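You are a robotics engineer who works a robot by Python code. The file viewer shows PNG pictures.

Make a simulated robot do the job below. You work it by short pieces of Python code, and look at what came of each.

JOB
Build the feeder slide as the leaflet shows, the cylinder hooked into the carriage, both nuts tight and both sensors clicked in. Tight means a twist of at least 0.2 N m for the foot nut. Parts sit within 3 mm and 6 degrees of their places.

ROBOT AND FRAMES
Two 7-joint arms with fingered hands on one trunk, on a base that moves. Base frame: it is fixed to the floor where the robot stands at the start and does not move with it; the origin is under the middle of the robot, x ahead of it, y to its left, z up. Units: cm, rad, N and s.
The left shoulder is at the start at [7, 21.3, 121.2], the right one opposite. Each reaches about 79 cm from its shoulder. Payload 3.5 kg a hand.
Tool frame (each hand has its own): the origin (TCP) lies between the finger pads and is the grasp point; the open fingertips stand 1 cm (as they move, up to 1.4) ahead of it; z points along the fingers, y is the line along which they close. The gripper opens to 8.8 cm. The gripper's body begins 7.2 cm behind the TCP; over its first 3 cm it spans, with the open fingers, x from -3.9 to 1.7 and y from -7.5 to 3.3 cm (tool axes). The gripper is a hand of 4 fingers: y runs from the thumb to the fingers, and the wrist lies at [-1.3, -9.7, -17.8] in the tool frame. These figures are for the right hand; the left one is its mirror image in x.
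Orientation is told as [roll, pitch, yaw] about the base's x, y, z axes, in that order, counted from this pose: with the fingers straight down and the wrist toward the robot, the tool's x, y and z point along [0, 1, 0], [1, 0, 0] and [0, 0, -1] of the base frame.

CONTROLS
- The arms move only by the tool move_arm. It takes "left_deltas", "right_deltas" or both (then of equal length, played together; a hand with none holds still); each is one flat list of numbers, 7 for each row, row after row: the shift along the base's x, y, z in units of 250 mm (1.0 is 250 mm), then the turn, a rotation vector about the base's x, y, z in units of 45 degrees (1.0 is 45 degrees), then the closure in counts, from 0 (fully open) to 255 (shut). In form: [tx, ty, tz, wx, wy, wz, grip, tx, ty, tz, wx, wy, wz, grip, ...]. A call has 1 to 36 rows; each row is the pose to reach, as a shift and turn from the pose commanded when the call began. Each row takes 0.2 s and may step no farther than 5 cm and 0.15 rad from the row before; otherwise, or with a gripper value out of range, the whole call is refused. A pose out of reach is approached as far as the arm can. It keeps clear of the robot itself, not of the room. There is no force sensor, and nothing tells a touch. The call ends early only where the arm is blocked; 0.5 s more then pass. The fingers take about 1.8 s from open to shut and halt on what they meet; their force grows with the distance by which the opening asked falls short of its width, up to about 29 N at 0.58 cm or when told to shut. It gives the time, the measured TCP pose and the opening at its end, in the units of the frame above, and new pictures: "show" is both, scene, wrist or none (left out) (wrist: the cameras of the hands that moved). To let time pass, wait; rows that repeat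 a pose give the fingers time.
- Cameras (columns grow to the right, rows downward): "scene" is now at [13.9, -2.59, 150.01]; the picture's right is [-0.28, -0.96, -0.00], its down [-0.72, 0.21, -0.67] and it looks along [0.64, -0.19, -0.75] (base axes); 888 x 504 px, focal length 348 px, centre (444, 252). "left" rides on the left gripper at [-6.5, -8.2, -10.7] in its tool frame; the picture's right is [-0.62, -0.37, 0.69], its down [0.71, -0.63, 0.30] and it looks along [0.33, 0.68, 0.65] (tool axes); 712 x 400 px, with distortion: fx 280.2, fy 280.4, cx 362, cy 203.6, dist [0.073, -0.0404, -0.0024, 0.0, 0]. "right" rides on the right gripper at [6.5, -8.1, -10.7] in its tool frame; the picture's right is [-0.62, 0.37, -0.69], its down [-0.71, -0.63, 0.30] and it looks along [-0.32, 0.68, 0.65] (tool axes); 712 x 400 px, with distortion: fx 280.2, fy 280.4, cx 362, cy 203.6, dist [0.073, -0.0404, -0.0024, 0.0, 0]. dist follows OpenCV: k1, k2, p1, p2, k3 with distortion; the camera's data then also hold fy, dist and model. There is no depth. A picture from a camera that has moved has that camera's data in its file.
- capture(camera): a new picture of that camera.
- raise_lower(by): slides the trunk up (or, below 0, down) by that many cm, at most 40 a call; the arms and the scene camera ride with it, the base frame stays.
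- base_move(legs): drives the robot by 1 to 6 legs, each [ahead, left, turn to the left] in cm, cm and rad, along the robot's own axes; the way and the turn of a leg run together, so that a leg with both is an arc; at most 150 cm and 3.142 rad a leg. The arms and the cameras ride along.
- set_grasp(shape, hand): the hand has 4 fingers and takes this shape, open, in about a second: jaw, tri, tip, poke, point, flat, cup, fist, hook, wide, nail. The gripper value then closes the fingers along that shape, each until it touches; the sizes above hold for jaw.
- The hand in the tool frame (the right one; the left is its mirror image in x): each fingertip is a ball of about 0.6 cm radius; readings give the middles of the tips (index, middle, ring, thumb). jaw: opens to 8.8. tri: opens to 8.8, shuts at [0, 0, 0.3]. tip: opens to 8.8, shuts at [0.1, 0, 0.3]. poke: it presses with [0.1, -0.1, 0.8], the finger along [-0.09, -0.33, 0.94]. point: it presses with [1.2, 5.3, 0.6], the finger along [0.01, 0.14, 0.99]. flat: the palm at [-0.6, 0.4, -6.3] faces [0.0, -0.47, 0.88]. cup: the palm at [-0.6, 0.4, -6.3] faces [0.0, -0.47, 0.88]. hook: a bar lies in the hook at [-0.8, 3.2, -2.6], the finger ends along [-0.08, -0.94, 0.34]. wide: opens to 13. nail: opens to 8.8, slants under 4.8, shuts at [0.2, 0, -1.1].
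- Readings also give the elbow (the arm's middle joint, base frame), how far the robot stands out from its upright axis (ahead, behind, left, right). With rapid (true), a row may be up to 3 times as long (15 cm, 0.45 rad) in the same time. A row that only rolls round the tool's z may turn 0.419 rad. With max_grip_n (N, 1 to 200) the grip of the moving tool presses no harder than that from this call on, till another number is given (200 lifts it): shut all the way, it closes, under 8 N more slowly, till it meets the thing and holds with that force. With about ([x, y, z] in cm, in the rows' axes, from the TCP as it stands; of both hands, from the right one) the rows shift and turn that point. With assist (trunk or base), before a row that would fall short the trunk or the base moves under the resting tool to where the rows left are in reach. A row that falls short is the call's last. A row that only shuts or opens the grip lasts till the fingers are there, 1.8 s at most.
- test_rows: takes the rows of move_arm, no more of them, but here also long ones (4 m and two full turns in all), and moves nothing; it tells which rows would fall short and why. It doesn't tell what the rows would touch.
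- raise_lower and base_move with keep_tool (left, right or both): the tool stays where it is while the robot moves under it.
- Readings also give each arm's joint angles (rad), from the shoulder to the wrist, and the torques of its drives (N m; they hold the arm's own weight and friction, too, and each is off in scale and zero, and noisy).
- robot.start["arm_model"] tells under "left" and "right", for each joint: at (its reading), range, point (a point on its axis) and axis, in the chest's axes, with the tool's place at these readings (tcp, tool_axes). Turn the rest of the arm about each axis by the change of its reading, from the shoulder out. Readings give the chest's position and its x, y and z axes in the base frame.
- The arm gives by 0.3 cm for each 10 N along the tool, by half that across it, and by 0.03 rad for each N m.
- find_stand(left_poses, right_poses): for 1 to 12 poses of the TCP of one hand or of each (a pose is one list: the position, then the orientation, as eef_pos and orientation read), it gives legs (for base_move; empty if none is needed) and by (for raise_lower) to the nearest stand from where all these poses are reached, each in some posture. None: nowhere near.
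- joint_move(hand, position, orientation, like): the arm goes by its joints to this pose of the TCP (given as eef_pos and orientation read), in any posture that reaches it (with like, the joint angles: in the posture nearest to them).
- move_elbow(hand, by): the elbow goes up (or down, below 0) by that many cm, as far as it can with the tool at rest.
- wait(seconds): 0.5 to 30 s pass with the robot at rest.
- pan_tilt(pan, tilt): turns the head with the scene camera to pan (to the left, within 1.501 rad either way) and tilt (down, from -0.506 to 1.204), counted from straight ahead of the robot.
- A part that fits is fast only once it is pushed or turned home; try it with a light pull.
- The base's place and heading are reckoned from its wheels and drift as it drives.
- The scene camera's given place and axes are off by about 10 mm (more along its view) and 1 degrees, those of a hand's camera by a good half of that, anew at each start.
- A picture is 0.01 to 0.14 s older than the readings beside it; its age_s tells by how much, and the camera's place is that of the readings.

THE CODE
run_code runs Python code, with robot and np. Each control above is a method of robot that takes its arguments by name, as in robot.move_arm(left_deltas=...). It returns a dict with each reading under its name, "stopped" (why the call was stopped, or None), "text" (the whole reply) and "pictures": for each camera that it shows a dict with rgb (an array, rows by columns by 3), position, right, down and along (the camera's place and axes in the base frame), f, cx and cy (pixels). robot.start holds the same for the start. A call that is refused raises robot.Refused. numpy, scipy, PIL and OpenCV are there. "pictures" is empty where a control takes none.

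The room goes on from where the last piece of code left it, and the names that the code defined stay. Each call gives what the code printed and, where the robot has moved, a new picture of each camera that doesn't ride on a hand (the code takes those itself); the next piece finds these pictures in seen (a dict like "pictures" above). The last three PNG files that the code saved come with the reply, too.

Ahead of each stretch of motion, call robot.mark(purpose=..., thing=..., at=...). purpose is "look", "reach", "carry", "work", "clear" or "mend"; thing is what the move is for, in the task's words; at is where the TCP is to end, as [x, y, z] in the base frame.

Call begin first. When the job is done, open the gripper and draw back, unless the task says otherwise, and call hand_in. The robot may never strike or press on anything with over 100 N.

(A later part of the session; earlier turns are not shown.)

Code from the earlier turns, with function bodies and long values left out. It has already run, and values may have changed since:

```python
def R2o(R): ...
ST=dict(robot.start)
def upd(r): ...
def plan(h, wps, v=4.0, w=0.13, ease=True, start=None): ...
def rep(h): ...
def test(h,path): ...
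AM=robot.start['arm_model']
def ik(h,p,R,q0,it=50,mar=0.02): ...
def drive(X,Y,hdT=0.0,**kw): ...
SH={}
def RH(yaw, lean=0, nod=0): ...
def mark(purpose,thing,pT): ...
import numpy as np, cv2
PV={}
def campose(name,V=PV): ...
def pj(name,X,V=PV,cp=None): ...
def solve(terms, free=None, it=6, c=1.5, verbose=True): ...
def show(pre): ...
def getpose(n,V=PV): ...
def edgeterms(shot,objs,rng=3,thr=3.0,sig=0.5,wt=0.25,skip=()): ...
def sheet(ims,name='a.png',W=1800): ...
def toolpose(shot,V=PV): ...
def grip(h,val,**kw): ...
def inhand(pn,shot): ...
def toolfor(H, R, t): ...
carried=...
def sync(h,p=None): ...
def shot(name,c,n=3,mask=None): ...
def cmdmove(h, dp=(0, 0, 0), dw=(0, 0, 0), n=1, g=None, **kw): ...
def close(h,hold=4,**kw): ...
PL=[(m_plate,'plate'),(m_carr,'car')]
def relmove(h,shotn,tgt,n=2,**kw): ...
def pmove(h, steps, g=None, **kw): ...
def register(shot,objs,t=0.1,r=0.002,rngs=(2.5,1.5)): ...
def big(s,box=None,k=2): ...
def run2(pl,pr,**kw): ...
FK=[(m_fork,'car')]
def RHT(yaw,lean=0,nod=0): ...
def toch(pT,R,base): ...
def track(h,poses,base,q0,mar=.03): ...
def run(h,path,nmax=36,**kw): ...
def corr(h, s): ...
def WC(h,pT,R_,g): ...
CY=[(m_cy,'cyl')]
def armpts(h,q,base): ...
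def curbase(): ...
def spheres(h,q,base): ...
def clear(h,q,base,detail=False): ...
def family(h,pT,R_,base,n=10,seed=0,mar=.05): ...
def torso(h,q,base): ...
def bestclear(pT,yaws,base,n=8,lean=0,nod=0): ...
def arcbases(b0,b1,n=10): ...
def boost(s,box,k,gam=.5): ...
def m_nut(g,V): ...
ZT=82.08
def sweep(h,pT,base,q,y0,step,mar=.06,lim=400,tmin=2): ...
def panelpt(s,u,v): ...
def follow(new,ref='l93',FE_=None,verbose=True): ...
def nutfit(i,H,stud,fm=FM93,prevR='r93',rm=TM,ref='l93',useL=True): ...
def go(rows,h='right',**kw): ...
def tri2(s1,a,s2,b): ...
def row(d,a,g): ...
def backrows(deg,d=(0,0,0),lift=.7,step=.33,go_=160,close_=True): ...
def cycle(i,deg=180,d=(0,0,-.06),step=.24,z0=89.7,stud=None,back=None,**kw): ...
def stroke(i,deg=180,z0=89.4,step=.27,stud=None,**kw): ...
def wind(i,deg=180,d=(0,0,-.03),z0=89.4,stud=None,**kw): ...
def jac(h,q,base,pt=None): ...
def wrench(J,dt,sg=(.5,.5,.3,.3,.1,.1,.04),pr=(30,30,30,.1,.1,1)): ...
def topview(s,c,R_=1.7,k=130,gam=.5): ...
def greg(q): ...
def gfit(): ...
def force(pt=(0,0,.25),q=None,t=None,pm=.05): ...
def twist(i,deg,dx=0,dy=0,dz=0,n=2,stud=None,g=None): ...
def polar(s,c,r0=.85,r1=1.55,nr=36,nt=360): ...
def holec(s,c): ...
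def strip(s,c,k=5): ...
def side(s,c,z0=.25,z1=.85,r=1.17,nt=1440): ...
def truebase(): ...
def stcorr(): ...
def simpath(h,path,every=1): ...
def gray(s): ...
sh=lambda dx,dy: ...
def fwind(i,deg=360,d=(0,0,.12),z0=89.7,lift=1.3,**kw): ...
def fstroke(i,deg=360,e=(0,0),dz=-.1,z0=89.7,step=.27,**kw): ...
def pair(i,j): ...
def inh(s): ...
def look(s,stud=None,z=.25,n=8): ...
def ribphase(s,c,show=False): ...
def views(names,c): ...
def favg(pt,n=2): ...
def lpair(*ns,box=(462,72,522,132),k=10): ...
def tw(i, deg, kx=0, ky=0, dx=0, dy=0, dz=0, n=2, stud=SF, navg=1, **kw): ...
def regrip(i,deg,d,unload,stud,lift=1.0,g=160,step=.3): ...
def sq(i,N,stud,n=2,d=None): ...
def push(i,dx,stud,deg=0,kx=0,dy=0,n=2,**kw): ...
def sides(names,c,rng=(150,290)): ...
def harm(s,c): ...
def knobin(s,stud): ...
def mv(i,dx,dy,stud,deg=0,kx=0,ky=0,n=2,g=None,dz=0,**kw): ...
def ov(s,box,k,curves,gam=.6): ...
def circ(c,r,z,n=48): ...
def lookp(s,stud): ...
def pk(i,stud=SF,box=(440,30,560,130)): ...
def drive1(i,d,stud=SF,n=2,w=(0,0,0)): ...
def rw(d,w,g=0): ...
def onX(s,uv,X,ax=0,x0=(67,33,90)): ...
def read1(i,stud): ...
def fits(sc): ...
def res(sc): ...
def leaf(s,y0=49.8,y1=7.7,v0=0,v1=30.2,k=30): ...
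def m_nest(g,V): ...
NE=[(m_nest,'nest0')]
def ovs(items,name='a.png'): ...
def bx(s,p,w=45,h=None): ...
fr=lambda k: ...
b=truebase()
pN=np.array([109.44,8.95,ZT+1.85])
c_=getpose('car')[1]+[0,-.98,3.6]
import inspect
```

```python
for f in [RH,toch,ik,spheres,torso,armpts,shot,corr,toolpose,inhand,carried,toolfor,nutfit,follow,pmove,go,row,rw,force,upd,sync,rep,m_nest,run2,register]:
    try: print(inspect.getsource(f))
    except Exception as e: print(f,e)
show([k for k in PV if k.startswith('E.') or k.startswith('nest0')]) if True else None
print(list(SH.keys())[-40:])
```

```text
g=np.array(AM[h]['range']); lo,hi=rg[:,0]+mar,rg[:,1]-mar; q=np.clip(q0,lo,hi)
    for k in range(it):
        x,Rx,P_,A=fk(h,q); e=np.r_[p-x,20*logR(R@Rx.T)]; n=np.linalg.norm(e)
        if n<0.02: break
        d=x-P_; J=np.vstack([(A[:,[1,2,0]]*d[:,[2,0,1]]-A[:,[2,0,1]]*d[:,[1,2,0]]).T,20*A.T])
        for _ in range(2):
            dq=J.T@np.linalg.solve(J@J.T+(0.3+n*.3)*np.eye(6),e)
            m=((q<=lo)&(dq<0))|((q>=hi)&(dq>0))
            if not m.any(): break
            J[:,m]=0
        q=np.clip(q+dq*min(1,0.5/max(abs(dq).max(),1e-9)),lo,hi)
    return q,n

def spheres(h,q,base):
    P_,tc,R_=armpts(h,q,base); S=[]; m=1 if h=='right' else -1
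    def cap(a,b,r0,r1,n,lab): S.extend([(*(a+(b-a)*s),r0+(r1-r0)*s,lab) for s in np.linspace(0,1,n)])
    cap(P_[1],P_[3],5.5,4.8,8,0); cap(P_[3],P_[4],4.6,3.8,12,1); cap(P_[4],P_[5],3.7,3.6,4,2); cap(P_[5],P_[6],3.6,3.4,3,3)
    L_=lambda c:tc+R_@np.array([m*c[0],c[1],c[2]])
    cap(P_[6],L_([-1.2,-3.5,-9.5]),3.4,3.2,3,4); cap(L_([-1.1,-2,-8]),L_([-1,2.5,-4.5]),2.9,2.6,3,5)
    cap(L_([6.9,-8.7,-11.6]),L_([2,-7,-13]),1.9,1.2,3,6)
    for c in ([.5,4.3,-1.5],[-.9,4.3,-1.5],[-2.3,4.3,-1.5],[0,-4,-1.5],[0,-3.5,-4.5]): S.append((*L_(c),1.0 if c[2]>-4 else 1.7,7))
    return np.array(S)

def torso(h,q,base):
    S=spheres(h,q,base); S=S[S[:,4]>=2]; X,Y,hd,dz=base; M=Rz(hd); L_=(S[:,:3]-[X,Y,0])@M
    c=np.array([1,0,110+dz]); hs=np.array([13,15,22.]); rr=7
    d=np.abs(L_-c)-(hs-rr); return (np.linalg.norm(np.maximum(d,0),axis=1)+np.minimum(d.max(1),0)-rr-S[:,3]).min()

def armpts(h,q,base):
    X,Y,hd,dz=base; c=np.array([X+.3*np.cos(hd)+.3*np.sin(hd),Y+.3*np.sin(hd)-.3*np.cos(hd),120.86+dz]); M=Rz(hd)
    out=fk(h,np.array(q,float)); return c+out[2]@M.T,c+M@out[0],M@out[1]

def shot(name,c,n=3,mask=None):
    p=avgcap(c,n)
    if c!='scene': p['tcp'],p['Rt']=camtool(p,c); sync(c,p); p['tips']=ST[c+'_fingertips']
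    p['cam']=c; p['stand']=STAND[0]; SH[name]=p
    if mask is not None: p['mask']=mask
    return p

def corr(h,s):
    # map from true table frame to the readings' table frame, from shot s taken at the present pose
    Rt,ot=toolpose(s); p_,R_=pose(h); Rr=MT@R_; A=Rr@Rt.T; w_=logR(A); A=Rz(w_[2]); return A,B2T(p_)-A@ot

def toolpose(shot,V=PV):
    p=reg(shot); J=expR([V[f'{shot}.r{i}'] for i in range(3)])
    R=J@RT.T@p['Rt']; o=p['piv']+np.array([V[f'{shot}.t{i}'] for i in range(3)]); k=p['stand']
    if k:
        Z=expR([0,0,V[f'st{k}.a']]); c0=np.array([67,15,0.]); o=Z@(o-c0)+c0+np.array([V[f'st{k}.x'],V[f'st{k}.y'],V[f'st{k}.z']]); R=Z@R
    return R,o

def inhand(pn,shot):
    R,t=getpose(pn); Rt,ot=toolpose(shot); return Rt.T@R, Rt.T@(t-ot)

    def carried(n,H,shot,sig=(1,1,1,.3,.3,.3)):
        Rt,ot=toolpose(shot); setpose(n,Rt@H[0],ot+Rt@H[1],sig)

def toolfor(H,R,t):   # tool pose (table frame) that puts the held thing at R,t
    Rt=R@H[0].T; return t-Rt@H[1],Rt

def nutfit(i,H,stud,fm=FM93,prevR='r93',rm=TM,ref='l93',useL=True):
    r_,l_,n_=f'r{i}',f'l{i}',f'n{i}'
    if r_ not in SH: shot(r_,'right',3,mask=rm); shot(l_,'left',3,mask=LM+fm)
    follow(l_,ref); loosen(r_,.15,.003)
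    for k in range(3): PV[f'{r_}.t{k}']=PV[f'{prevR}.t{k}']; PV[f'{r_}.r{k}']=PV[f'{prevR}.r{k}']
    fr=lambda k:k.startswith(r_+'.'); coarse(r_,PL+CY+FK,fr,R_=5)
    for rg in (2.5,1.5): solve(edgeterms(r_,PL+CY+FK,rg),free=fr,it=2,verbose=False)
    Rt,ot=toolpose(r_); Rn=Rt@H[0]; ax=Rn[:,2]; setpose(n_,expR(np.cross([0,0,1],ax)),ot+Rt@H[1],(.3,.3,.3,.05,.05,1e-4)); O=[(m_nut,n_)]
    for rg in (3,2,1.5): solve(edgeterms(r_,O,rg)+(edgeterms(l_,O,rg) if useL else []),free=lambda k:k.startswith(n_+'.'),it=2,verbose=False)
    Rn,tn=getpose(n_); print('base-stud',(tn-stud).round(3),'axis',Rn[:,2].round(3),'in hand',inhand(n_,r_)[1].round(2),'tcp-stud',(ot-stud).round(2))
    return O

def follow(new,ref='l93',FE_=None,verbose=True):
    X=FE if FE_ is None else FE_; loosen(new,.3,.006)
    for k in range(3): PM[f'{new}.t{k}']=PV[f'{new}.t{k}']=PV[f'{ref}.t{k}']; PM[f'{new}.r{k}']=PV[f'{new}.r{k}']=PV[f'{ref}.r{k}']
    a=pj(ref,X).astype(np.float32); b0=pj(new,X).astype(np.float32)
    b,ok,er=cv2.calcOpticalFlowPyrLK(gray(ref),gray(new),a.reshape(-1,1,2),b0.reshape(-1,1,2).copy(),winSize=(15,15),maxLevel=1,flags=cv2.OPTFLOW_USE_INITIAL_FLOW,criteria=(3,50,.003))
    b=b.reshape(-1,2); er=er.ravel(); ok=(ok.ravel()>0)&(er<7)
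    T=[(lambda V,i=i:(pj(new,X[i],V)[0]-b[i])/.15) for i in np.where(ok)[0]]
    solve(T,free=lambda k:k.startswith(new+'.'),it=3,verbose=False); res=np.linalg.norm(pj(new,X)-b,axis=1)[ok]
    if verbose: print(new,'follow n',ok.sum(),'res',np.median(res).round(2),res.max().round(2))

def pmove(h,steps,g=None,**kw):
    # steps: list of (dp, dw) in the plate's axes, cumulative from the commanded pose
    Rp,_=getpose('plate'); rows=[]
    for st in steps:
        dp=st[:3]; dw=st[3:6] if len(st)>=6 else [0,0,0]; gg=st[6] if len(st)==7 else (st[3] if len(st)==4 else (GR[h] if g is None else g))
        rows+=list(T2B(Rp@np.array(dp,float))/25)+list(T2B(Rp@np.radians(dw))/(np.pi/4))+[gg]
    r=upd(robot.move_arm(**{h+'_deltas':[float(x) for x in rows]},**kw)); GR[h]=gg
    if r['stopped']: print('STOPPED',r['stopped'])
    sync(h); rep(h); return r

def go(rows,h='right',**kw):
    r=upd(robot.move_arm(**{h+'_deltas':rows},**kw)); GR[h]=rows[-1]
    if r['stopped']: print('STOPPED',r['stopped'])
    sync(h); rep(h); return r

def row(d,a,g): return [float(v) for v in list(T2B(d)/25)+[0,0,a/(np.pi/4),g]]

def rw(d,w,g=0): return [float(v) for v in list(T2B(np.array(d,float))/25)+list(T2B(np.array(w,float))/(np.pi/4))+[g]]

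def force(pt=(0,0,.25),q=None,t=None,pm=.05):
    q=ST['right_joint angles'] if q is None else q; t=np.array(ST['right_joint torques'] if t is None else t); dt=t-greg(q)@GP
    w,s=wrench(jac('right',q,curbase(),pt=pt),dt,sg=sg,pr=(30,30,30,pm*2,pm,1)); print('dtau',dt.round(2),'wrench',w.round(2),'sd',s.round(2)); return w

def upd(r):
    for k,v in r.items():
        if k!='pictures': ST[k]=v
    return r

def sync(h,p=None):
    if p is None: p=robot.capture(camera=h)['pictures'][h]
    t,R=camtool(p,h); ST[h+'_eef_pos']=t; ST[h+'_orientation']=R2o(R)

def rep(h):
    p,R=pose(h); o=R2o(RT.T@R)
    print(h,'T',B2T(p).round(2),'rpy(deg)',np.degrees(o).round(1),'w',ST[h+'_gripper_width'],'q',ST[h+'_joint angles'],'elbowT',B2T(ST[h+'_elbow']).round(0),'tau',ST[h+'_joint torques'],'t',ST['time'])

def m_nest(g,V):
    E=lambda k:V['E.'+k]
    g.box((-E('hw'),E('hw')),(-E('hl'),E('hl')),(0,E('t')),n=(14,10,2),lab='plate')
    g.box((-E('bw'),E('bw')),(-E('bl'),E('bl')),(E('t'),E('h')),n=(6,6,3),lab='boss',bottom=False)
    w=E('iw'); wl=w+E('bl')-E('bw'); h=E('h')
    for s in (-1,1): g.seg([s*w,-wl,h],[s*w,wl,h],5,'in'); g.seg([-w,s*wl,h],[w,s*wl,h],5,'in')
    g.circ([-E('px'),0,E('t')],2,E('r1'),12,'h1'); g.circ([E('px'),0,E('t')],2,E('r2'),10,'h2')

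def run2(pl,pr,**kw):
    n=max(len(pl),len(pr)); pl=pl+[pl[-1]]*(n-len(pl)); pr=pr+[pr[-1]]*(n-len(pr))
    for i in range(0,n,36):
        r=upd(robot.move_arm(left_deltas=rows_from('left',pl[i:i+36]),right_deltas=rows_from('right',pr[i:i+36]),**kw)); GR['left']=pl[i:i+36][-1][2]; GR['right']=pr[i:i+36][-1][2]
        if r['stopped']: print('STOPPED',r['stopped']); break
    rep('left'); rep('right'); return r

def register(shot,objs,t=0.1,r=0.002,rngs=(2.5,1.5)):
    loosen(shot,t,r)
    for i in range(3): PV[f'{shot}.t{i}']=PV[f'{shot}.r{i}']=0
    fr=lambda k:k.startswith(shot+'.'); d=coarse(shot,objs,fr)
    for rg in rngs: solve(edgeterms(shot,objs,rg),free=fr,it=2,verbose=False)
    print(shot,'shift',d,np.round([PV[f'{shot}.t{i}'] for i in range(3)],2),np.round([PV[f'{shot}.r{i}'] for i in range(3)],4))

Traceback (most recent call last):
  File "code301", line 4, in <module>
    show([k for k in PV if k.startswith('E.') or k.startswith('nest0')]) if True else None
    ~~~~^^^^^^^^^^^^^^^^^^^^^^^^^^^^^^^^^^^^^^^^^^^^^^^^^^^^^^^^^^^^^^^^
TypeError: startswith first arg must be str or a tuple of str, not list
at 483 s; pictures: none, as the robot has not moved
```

```python
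show('E.'); show('nest0')
print(list(SH.keys()))
print(ST['right_joint angles'],ST['left_joint angles'],curbase(),truebase())
print(AM['right']['range'])
s=shot('s182','scene',3)
from PIL import Image
Image.fromarray(s['rgb'].astype(np.uint8)).resize((1776,1008),Image.LANCZOS).save('s.png')
```

```text
E.hw=3.92(0.02) E.hl=2.24(0.03) E.t=0.58(0.03) E.bw=1.68(0.02) E.bl=1.68(0.03) E.h=1.98(0.03) E.iw=1.30(0.03) E.px=2.78(0.04) E.r1=0.5062(0.0429) E.r2=0.3110(0.0351)
nest0.x=109.44(0.02) nest0.y=8.95(0.03) nest0.z=82.08(0.01) nest0.rx=0.0000(0.0000) nest0.ry=0.0000(0.0000) nest0.a=-0.8862(0.0063)
['s1', 'l1', 'r1', 'r2', 's2', 'l2', 'r3', 's3', 'l3', 'r4', 'r5', 'r6', 's6', 'l6', 'r7', 's7', 'l7', 'r8', 's8', 'l8', 'r9', 'r10', 'r10b', 's10', 'l10', 'r11', 'r12', 's12', 'l12', 'r13', 'l13', 'r14', 'l14', 's14', 'r15', 'l15', 's15', 'r16', 'l16', 'r17', 'l17', 'r18', 'l18', 's18', 'r19', 'r20', 'r21', 'r22', 's22', 'l22', 'r23', 's23', 'l23', 'r24', 's24', 'l24', 'r25', 's25', 'l25', 'r26', 'l26', 's26', 'r27', 'l27', 'r28', 'l28', 's28', 'r29', 's29', 'l29', 'r30', 's30', 'l30', 'r31', 's31', 'l31', 'r32', 'r33', 'r34', 'r35', 'l35', 'r36', 'r37', 'l37', 'r38', 'r39', 'r40', 'l40', 'r41', 'l41', 'r42', 'l42', 'r43', 'l43', 'r44', 'l44', 'r45', 's45', 'l45', 'r46', 'l46', 'r47', 'l47', 'r48', 'l48', 's48', 'r49', 'l49', 'r50', 'l50', 'r51', 'l51', 's51', 'r52', 'l52', 'r53', 'l53', 'r54', 'l54', 'r55', 'l55', 's55', 'r56', 'l56', 's56', 'r57', 'l57', 'r58', 'l58', 'r59', 'l59', 'r60', 'l60', 'r61', 'l61', 'r62', 'l62', 'r63', 'r64', 'l64', 'r65', 'l65', 'r66', 's66', 'l66', 'r67', 's67', 'r68', 'l68', 'r69', 'l69', 'r70', 'l70', 'r71', 'l71', 'r72', 'l72', 'r73', 'l73', 'r74', 'r75', 'r76', 's76', 'l76', 'l77', 'r77', 'l78', 'r79', 's79', 's80', 'r80', 'l80', 'r81', 'l81',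 's81', 'r82', 'l82', 'r83', 'l83', 'r84', 'l84', 'r85', 'l85', 'r86', 's86', 'l86', 's86b', 's81x', 'r87', 's87', 'l87', 'r88', 's88', 'r89', 'r90', 'r91', 's91', 'r92', 'l92', 'r93', 'l93', 'r94', 'l94', 'r95', 'l95', 'r96', 'l96', 'r97', 'l97', 'r98', 'l98', 'r99', 'l99', 'r100a', 'l100a', 'r100', 'l100', 'r101a', 'l101a', 'r101', 'l101', 'r102a', 'l102a', 'r102', 'l102', 'r103a', 'l103a', 'r103', 'l103', 'r104a', 'l104a', 'r104', 'l104', 'r105a', 'l105a', 'r105', 'l105', 'r106a', 'l106a', 'r106', 'l106', 'r107a', 'l107a', 'r108o', 'l108o', 'r109', 'l109', 'r110', 'l110', 'r111', 'r112', 'r113', 'r114', 'r115', 'r116', 'r117', 'r118', 'r119', 'r120', 'l120', 'r121', 'l121', 'r122', 'r123', 'r124', 'r125', 'l125', 'r126', 'l126', 'r127', 'l127', 'r128', 'l128', 'r129', 'l129', 's129', 'r130', 'l130', 'r131', 'l131', 'r132', 'l132', 'r133', 'l133', 'r134', 'l134', 'r135', 'l135', 'r136', 'l136', 'r137', 'l137', 'r138', 'r139', 'l139', 'r140', 'l140', 'r141', 'l141', 'r142', 'l142', 'r143', 'r144', 'l144', 'r145', 'l145', 'r146', 'l146', 'r147', 'r148', 'r149', 'r150', 'l150', 'r151', 'r152', 'r153', 'r154', 'r155', 'r156', 'r157', 'l157', 'r158', 'l158', 'r159', 'l159', 'r160', 'l160', 'r161', 'l161', 'r162', 'l162', 'r163', 'l163', 'r164', 'l164', 'r165', 'l165', 'r166', 'l166', 'r167', 'l167', 'r168', 'l168', 'r169', 'l169', 'r170', 'l170', 'r171', 'l171', 'r172', 'l172', 'r173', 'r174', 'r175', 'r176', 'l176', 'r177', 'l177', 'r178', 'r179', 'r180', 'r181', 'l181']
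[1.695, 0.14, 0.869, 2.379, 0.948, 1.025, -0.042] [1.871, 0.178, 0.183, 1.686, -0.686, -0.138, -1.094] (np.float64(44.842520986723734), np.float64(5.61843497383756), 1.052, 3.739999999999995) (np.float64(44.476974055219294), np.float64(5.514269382552657), np.float64(1.0394059959507362), np.float64(3.6084938690621002))
[[-1.15192, 2.96706], [-0.40143, 2.56563], [-2.56563, 2.56563], [0.03491, 2.51327], [-1.46608, 1.46608], [-2.00713, 2.00713], [-3.00197, 3.00197]]
at 483 s; pictures: s.png
```

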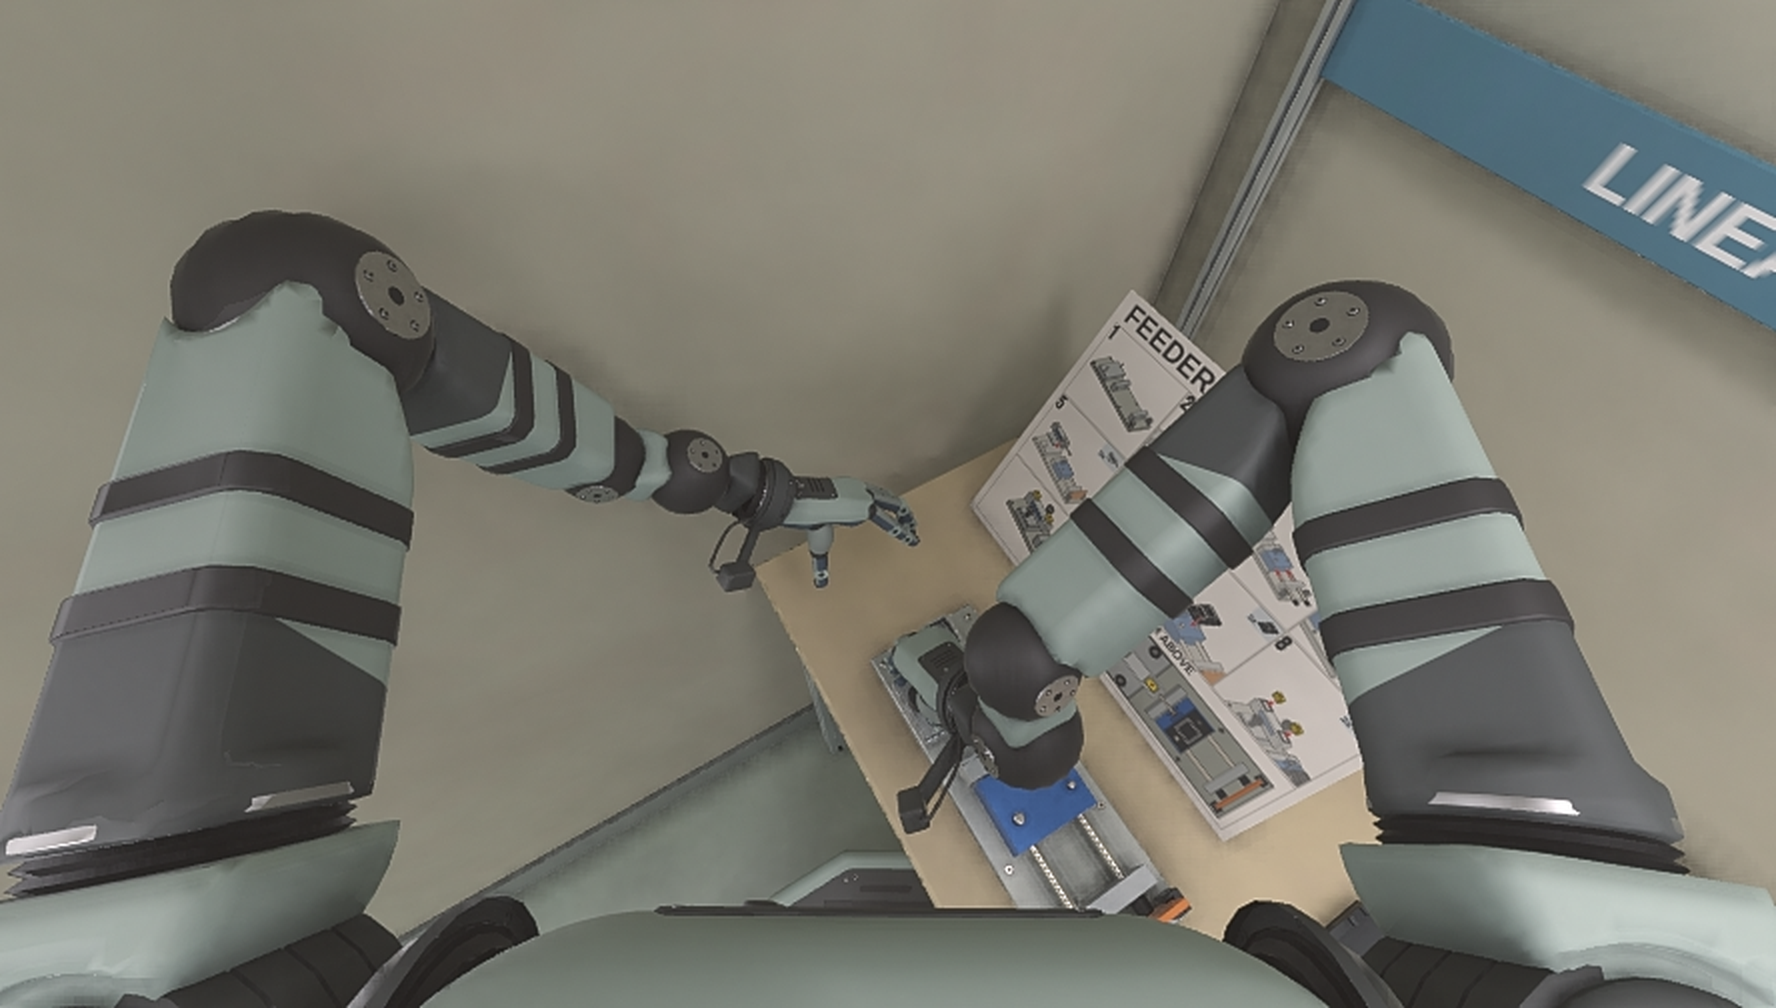

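```python
def grid(ims,nc):
    w=max(i.width for i in ims); h=max(i.height for i in ims); nr=(len(ims)+nc-1)//nc
    o=Image.new('RGB',(w*nc,h*nr))
    for k,i in enumerate(ims): o.paste(i,((k%nc)*w,(k//nc)*h))
    return o
grid([big(s,None,1.3) for s in ('r87','r88','r121','r122')],2).save('a.png')
grid([big(s,None,1) for s in ('s1','s87','s88','s81')],2).save('b.png')
for k in range(1,4): print(k,[PV[f'st{k}.{a}'] for a in 'xyza'])
for s in ('r87','r88','r121','r122'): 
    R_,o=toolpose(s); print(s,o.round(1),np.degrees(R2o(R_)).round(0))
```

```text
1 [np.float64(-0.08952065184845241), np.float64(-0.10966747863575511), np.float64(-0.13022166658412737), np.float64(-0.003003819197009469)]
2 [np.float64(-0.1885477232757687), np.float64(-0.17172117343854126), np.float64(-0.07049919409138618), np.float64(-0.0038699522077530976)]
3 [np.float64(-0.24915575074700202), np.float64(-0.3839535852832868), np.float64(-0.1315061309378947), np.float64(-0.012594004049263871)]
r87 [107.2  -6.3  99.2] [-0.  0. 62.]
r88 [110.6  -8.2  88.1] [ 0. -0. 78.]
r121 [108.1  30.9 104.1] [ 0.  0. 90.]
r122 [107.5  31.2  88.3] [ 0.  0. 90.]
at 483 s; pictures: a.png, b.png
```

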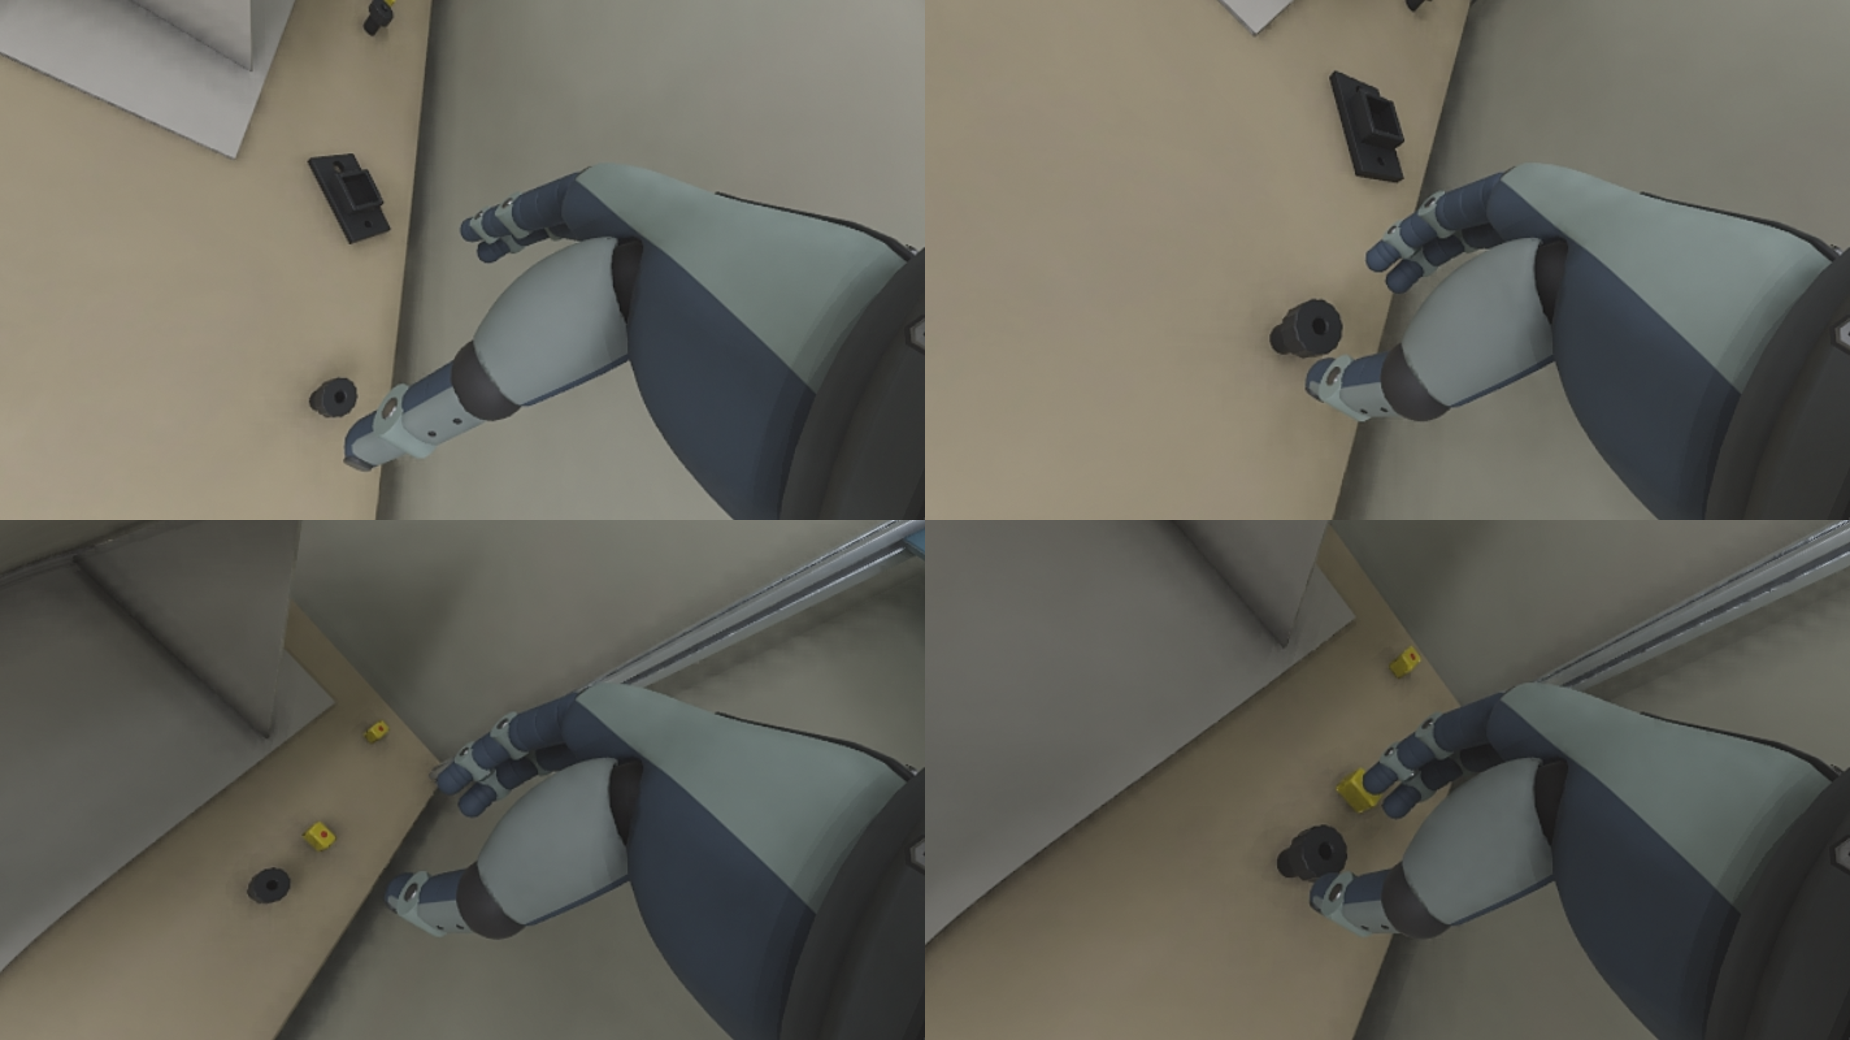

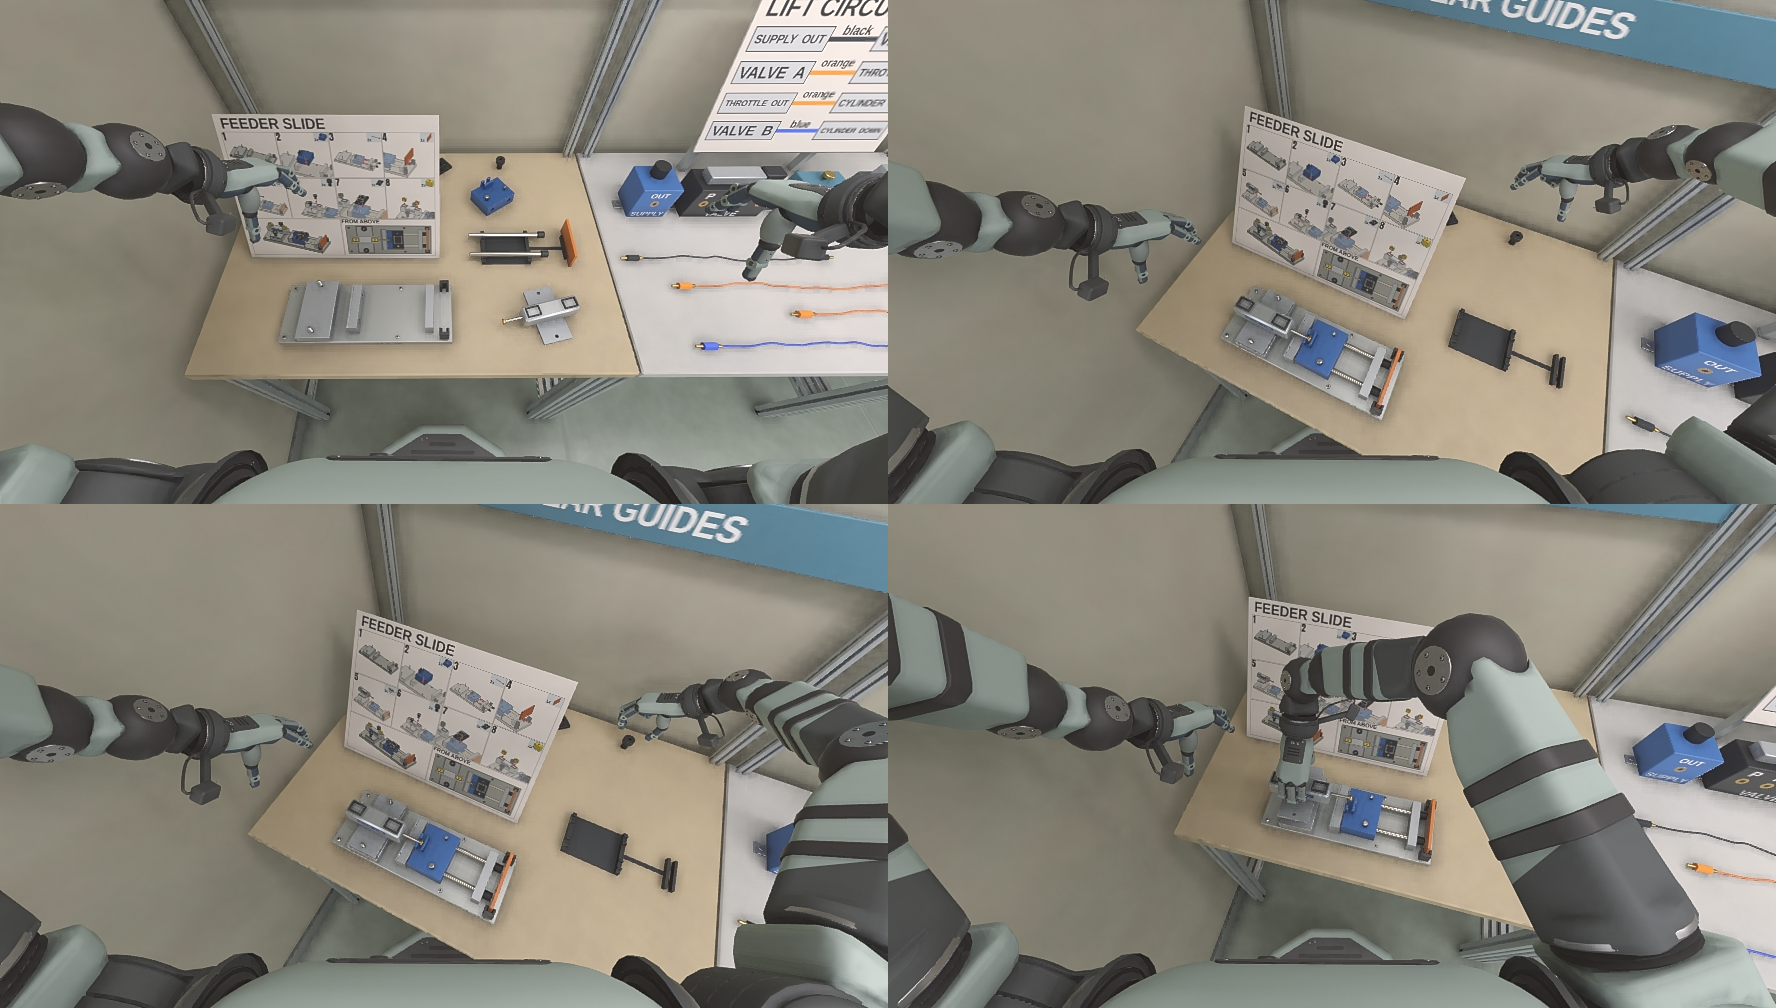

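```python
import types
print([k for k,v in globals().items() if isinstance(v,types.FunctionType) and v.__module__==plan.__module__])
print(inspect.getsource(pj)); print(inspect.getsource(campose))
# resolution of each shot on leaflet cells
a3=np.array([81.4,0,82.3]); b3=np.array([96.7,0,108.3])
def LP(Y,s): return a3+(b3-a3)*s+np.array([0,Y,0])
for name,(Y,s_) in {'step8':(13,.45),'step7':(23.5,.45),'above':(18,.15),'final':(39,.15)}.items():
    res=[]
    for k in SH:
        try:
            Pq=np.array([LP(Y,s_),LP(Y+1,s_),LP(Y,s_+1/30.)]); u=pj(k,Pq); Hh,Ww=SH[k]['rgb'].shape[:2]
            Rc,oc=campose(k)[:2]
            if 30<u[0,0]<Ww-30 and 30<u[0,1]<Hh-30: res.append((round(float(np.sqrt(abs(np.cross(u[1]-u[0],u[2]-u[0])))),1),k,u[0].round(0)))
        except Exception as e: pass
    print(name,sorted(res,key=lambda x:-x[0])[:14])
```

```text
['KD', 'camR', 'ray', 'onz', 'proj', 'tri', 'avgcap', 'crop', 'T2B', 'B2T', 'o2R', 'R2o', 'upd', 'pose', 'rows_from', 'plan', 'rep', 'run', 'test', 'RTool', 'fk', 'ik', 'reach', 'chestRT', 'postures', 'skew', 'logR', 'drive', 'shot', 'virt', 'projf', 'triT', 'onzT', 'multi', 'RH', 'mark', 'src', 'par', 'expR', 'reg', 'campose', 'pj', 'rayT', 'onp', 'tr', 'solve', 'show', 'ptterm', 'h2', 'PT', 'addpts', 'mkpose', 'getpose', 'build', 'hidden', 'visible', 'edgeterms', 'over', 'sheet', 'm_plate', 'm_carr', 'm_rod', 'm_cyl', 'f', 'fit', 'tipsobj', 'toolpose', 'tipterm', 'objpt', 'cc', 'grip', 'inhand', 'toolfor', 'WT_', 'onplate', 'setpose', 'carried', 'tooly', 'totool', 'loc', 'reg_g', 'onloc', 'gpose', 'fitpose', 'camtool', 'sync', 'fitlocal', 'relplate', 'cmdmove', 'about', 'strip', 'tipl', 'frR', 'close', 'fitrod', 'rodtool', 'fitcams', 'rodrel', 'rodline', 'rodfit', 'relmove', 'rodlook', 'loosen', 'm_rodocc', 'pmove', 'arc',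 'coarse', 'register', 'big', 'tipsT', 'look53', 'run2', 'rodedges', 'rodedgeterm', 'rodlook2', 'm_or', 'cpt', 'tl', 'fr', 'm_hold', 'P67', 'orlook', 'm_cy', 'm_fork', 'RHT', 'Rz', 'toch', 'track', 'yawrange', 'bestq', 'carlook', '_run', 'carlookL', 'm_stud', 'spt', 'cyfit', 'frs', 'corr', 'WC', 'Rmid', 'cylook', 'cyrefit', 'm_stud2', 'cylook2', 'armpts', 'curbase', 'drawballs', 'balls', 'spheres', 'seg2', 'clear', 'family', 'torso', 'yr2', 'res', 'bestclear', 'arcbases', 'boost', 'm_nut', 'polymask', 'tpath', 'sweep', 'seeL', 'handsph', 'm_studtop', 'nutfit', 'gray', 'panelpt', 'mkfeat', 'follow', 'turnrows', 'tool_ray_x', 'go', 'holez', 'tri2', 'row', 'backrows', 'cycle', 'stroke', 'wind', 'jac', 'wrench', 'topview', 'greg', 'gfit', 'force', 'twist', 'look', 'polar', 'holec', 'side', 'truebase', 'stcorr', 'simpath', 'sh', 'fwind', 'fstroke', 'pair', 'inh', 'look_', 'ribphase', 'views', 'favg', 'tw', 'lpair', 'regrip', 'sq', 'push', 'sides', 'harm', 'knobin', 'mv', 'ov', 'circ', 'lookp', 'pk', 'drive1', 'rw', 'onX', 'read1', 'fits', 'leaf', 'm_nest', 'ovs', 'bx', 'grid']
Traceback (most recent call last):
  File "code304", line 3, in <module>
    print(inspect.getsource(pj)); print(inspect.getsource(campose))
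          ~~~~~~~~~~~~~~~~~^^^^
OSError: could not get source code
at 483 s; pictures: none, as the robot has not moved
```

```python
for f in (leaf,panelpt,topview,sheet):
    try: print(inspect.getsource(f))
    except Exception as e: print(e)
a3=np.array([81.4,0,82.3]); b3=np.array([96.7,0,108.3])
def LP(Y,s): return a3+(b3-a3)*s+np.array([0,Y,0])
for name,(Y,s_) in {'step8':(13,.45),'step7':(23.5,.45),'above':(18,.15),'final':(39,.15)}.items():
    res_=[]
    for k in SH:
        try:
            Pq=np.array([LP(Y,s_),LP(Y+1,s_),LP(Y,s_+1/30.)]); u=pj(k,Pq); Hh,Ww=SH[k]['rgb'].shape[:2]
            d1=u[1]-u[0]; d2=u[2]-u[0]
            if 30<u[0,0]<Ww-30 and 30<u[0,1]<Hh-30: res_.append((round(float(np.sqrt(abs(d1[0]*d2[1]-d1[1]*d2[0]))),1),k,tuple(u[0].round(0).astype(int).tolist())))
        except Exception as e: pass
    print(name,sorted(res_,key=lambda x:-x[0])[:14])
```

```text
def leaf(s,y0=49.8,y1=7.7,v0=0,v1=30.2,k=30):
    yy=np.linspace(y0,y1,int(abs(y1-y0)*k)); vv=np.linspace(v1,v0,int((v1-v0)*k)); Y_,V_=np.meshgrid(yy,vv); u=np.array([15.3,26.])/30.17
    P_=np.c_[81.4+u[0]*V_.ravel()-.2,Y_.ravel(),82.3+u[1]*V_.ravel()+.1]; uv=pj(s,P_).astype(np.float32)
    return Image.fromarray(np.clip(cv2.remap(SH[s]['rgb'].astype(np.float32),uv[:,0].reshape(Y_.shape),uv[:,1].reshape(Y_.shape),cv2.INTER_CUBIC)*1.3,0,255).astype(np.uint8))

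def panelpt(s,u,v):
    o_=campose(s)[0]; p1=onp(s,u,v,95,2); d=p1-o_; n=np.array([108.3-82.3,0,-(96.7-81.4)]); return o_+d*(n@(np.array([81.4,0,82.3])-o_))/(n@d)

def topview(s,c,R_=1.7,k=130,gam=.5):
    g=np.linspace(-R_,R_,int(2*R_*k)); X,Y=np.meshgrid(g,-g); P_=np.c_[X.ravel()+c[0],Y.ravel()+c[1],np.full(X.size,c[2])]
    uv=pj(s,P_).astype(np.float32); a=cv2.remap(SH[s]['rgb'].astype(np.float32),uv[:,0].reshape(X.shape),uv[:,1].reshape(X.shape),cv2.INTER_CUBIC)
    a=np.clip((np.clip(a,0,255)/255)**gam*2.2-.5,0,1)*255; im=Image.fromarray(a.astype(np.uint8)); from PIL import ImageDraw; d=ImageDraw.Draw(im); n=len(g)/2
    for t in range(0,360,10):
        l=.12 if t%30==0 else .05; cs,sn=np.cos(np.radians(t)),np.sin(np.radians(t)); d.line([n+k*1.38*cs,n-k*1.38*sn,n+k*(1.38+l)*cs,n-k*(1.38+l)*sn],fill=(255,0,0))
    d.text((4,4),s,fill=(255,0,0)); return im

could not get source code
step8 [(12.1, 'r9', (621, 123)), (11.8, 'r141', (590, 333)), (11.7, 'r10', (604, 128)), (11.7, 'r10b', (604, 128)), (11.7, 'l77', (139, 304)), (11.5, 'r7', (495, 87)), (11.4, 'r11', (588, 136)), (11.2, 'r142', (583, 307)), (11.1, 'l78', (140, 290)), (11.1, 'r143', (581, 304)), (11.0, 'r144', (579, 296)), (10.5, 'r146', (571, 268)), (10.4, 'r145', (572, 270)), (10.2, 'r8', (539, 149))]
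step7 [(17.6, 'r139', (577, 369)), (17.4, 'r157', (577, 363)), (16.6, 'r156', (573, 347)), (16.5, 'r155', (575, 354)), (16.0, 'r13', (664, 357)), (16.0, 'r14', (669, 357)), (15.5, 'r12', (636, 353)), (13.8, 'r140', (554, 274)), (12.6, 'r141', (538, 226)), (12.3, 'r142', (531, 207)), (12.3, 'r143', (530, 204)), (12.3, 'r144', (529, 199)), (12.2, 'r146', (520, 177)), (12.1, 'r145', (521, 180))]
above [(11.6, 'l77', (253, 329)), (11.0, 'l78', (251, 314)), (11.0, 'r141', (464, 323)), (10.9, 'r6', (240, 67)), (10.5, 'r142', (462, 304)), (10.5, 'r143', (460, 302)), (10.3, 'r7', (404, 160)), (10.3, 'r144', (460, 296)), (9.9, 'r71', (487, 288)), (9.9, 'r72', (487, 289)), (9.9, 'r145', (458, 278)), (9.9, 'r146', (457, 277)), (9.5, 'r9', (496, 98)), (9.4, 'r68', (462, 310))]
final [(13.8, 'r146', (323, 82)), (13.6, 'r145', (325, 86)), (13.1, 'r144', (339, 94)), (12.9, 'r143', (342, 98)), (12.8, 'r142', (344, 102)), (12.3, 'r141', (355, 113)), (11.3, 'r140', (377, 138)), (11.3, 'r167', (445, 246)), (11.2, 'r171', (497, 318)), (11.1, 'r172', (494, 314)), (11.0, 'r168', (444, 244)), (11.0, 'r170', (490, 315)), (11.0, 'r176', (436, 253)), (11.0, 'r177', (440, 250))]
at 483 s; pictures: none, as the robot has not moved
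```

```python
grid([leaf('r141',29,7.5,0,18,45),leaf('r144',29,7.5,0,18,45),leaf('r7',29,7.5,0,18,45),leaf('l77',29,7.5,0,18,45)],2).save('a.png')
grid([leaf('r146',50,28,0,10,42),leaf('r142',50,28,0,10,42),leaf('r171',50,28,0,10,42),leaf('r167',50,28,0,10,42)],2).save('b.png')
grid([boost('r121',(215,215,275,270),9,.8),boost('r121',(260,135,320,190),9,.8),boost('r122',(300,180,360,235),9,.8),boost('r122',(340,80,400,135),9,.8)],4).save('c.png')
```

```text
at 483 s; pictures: a.png, b.png
```

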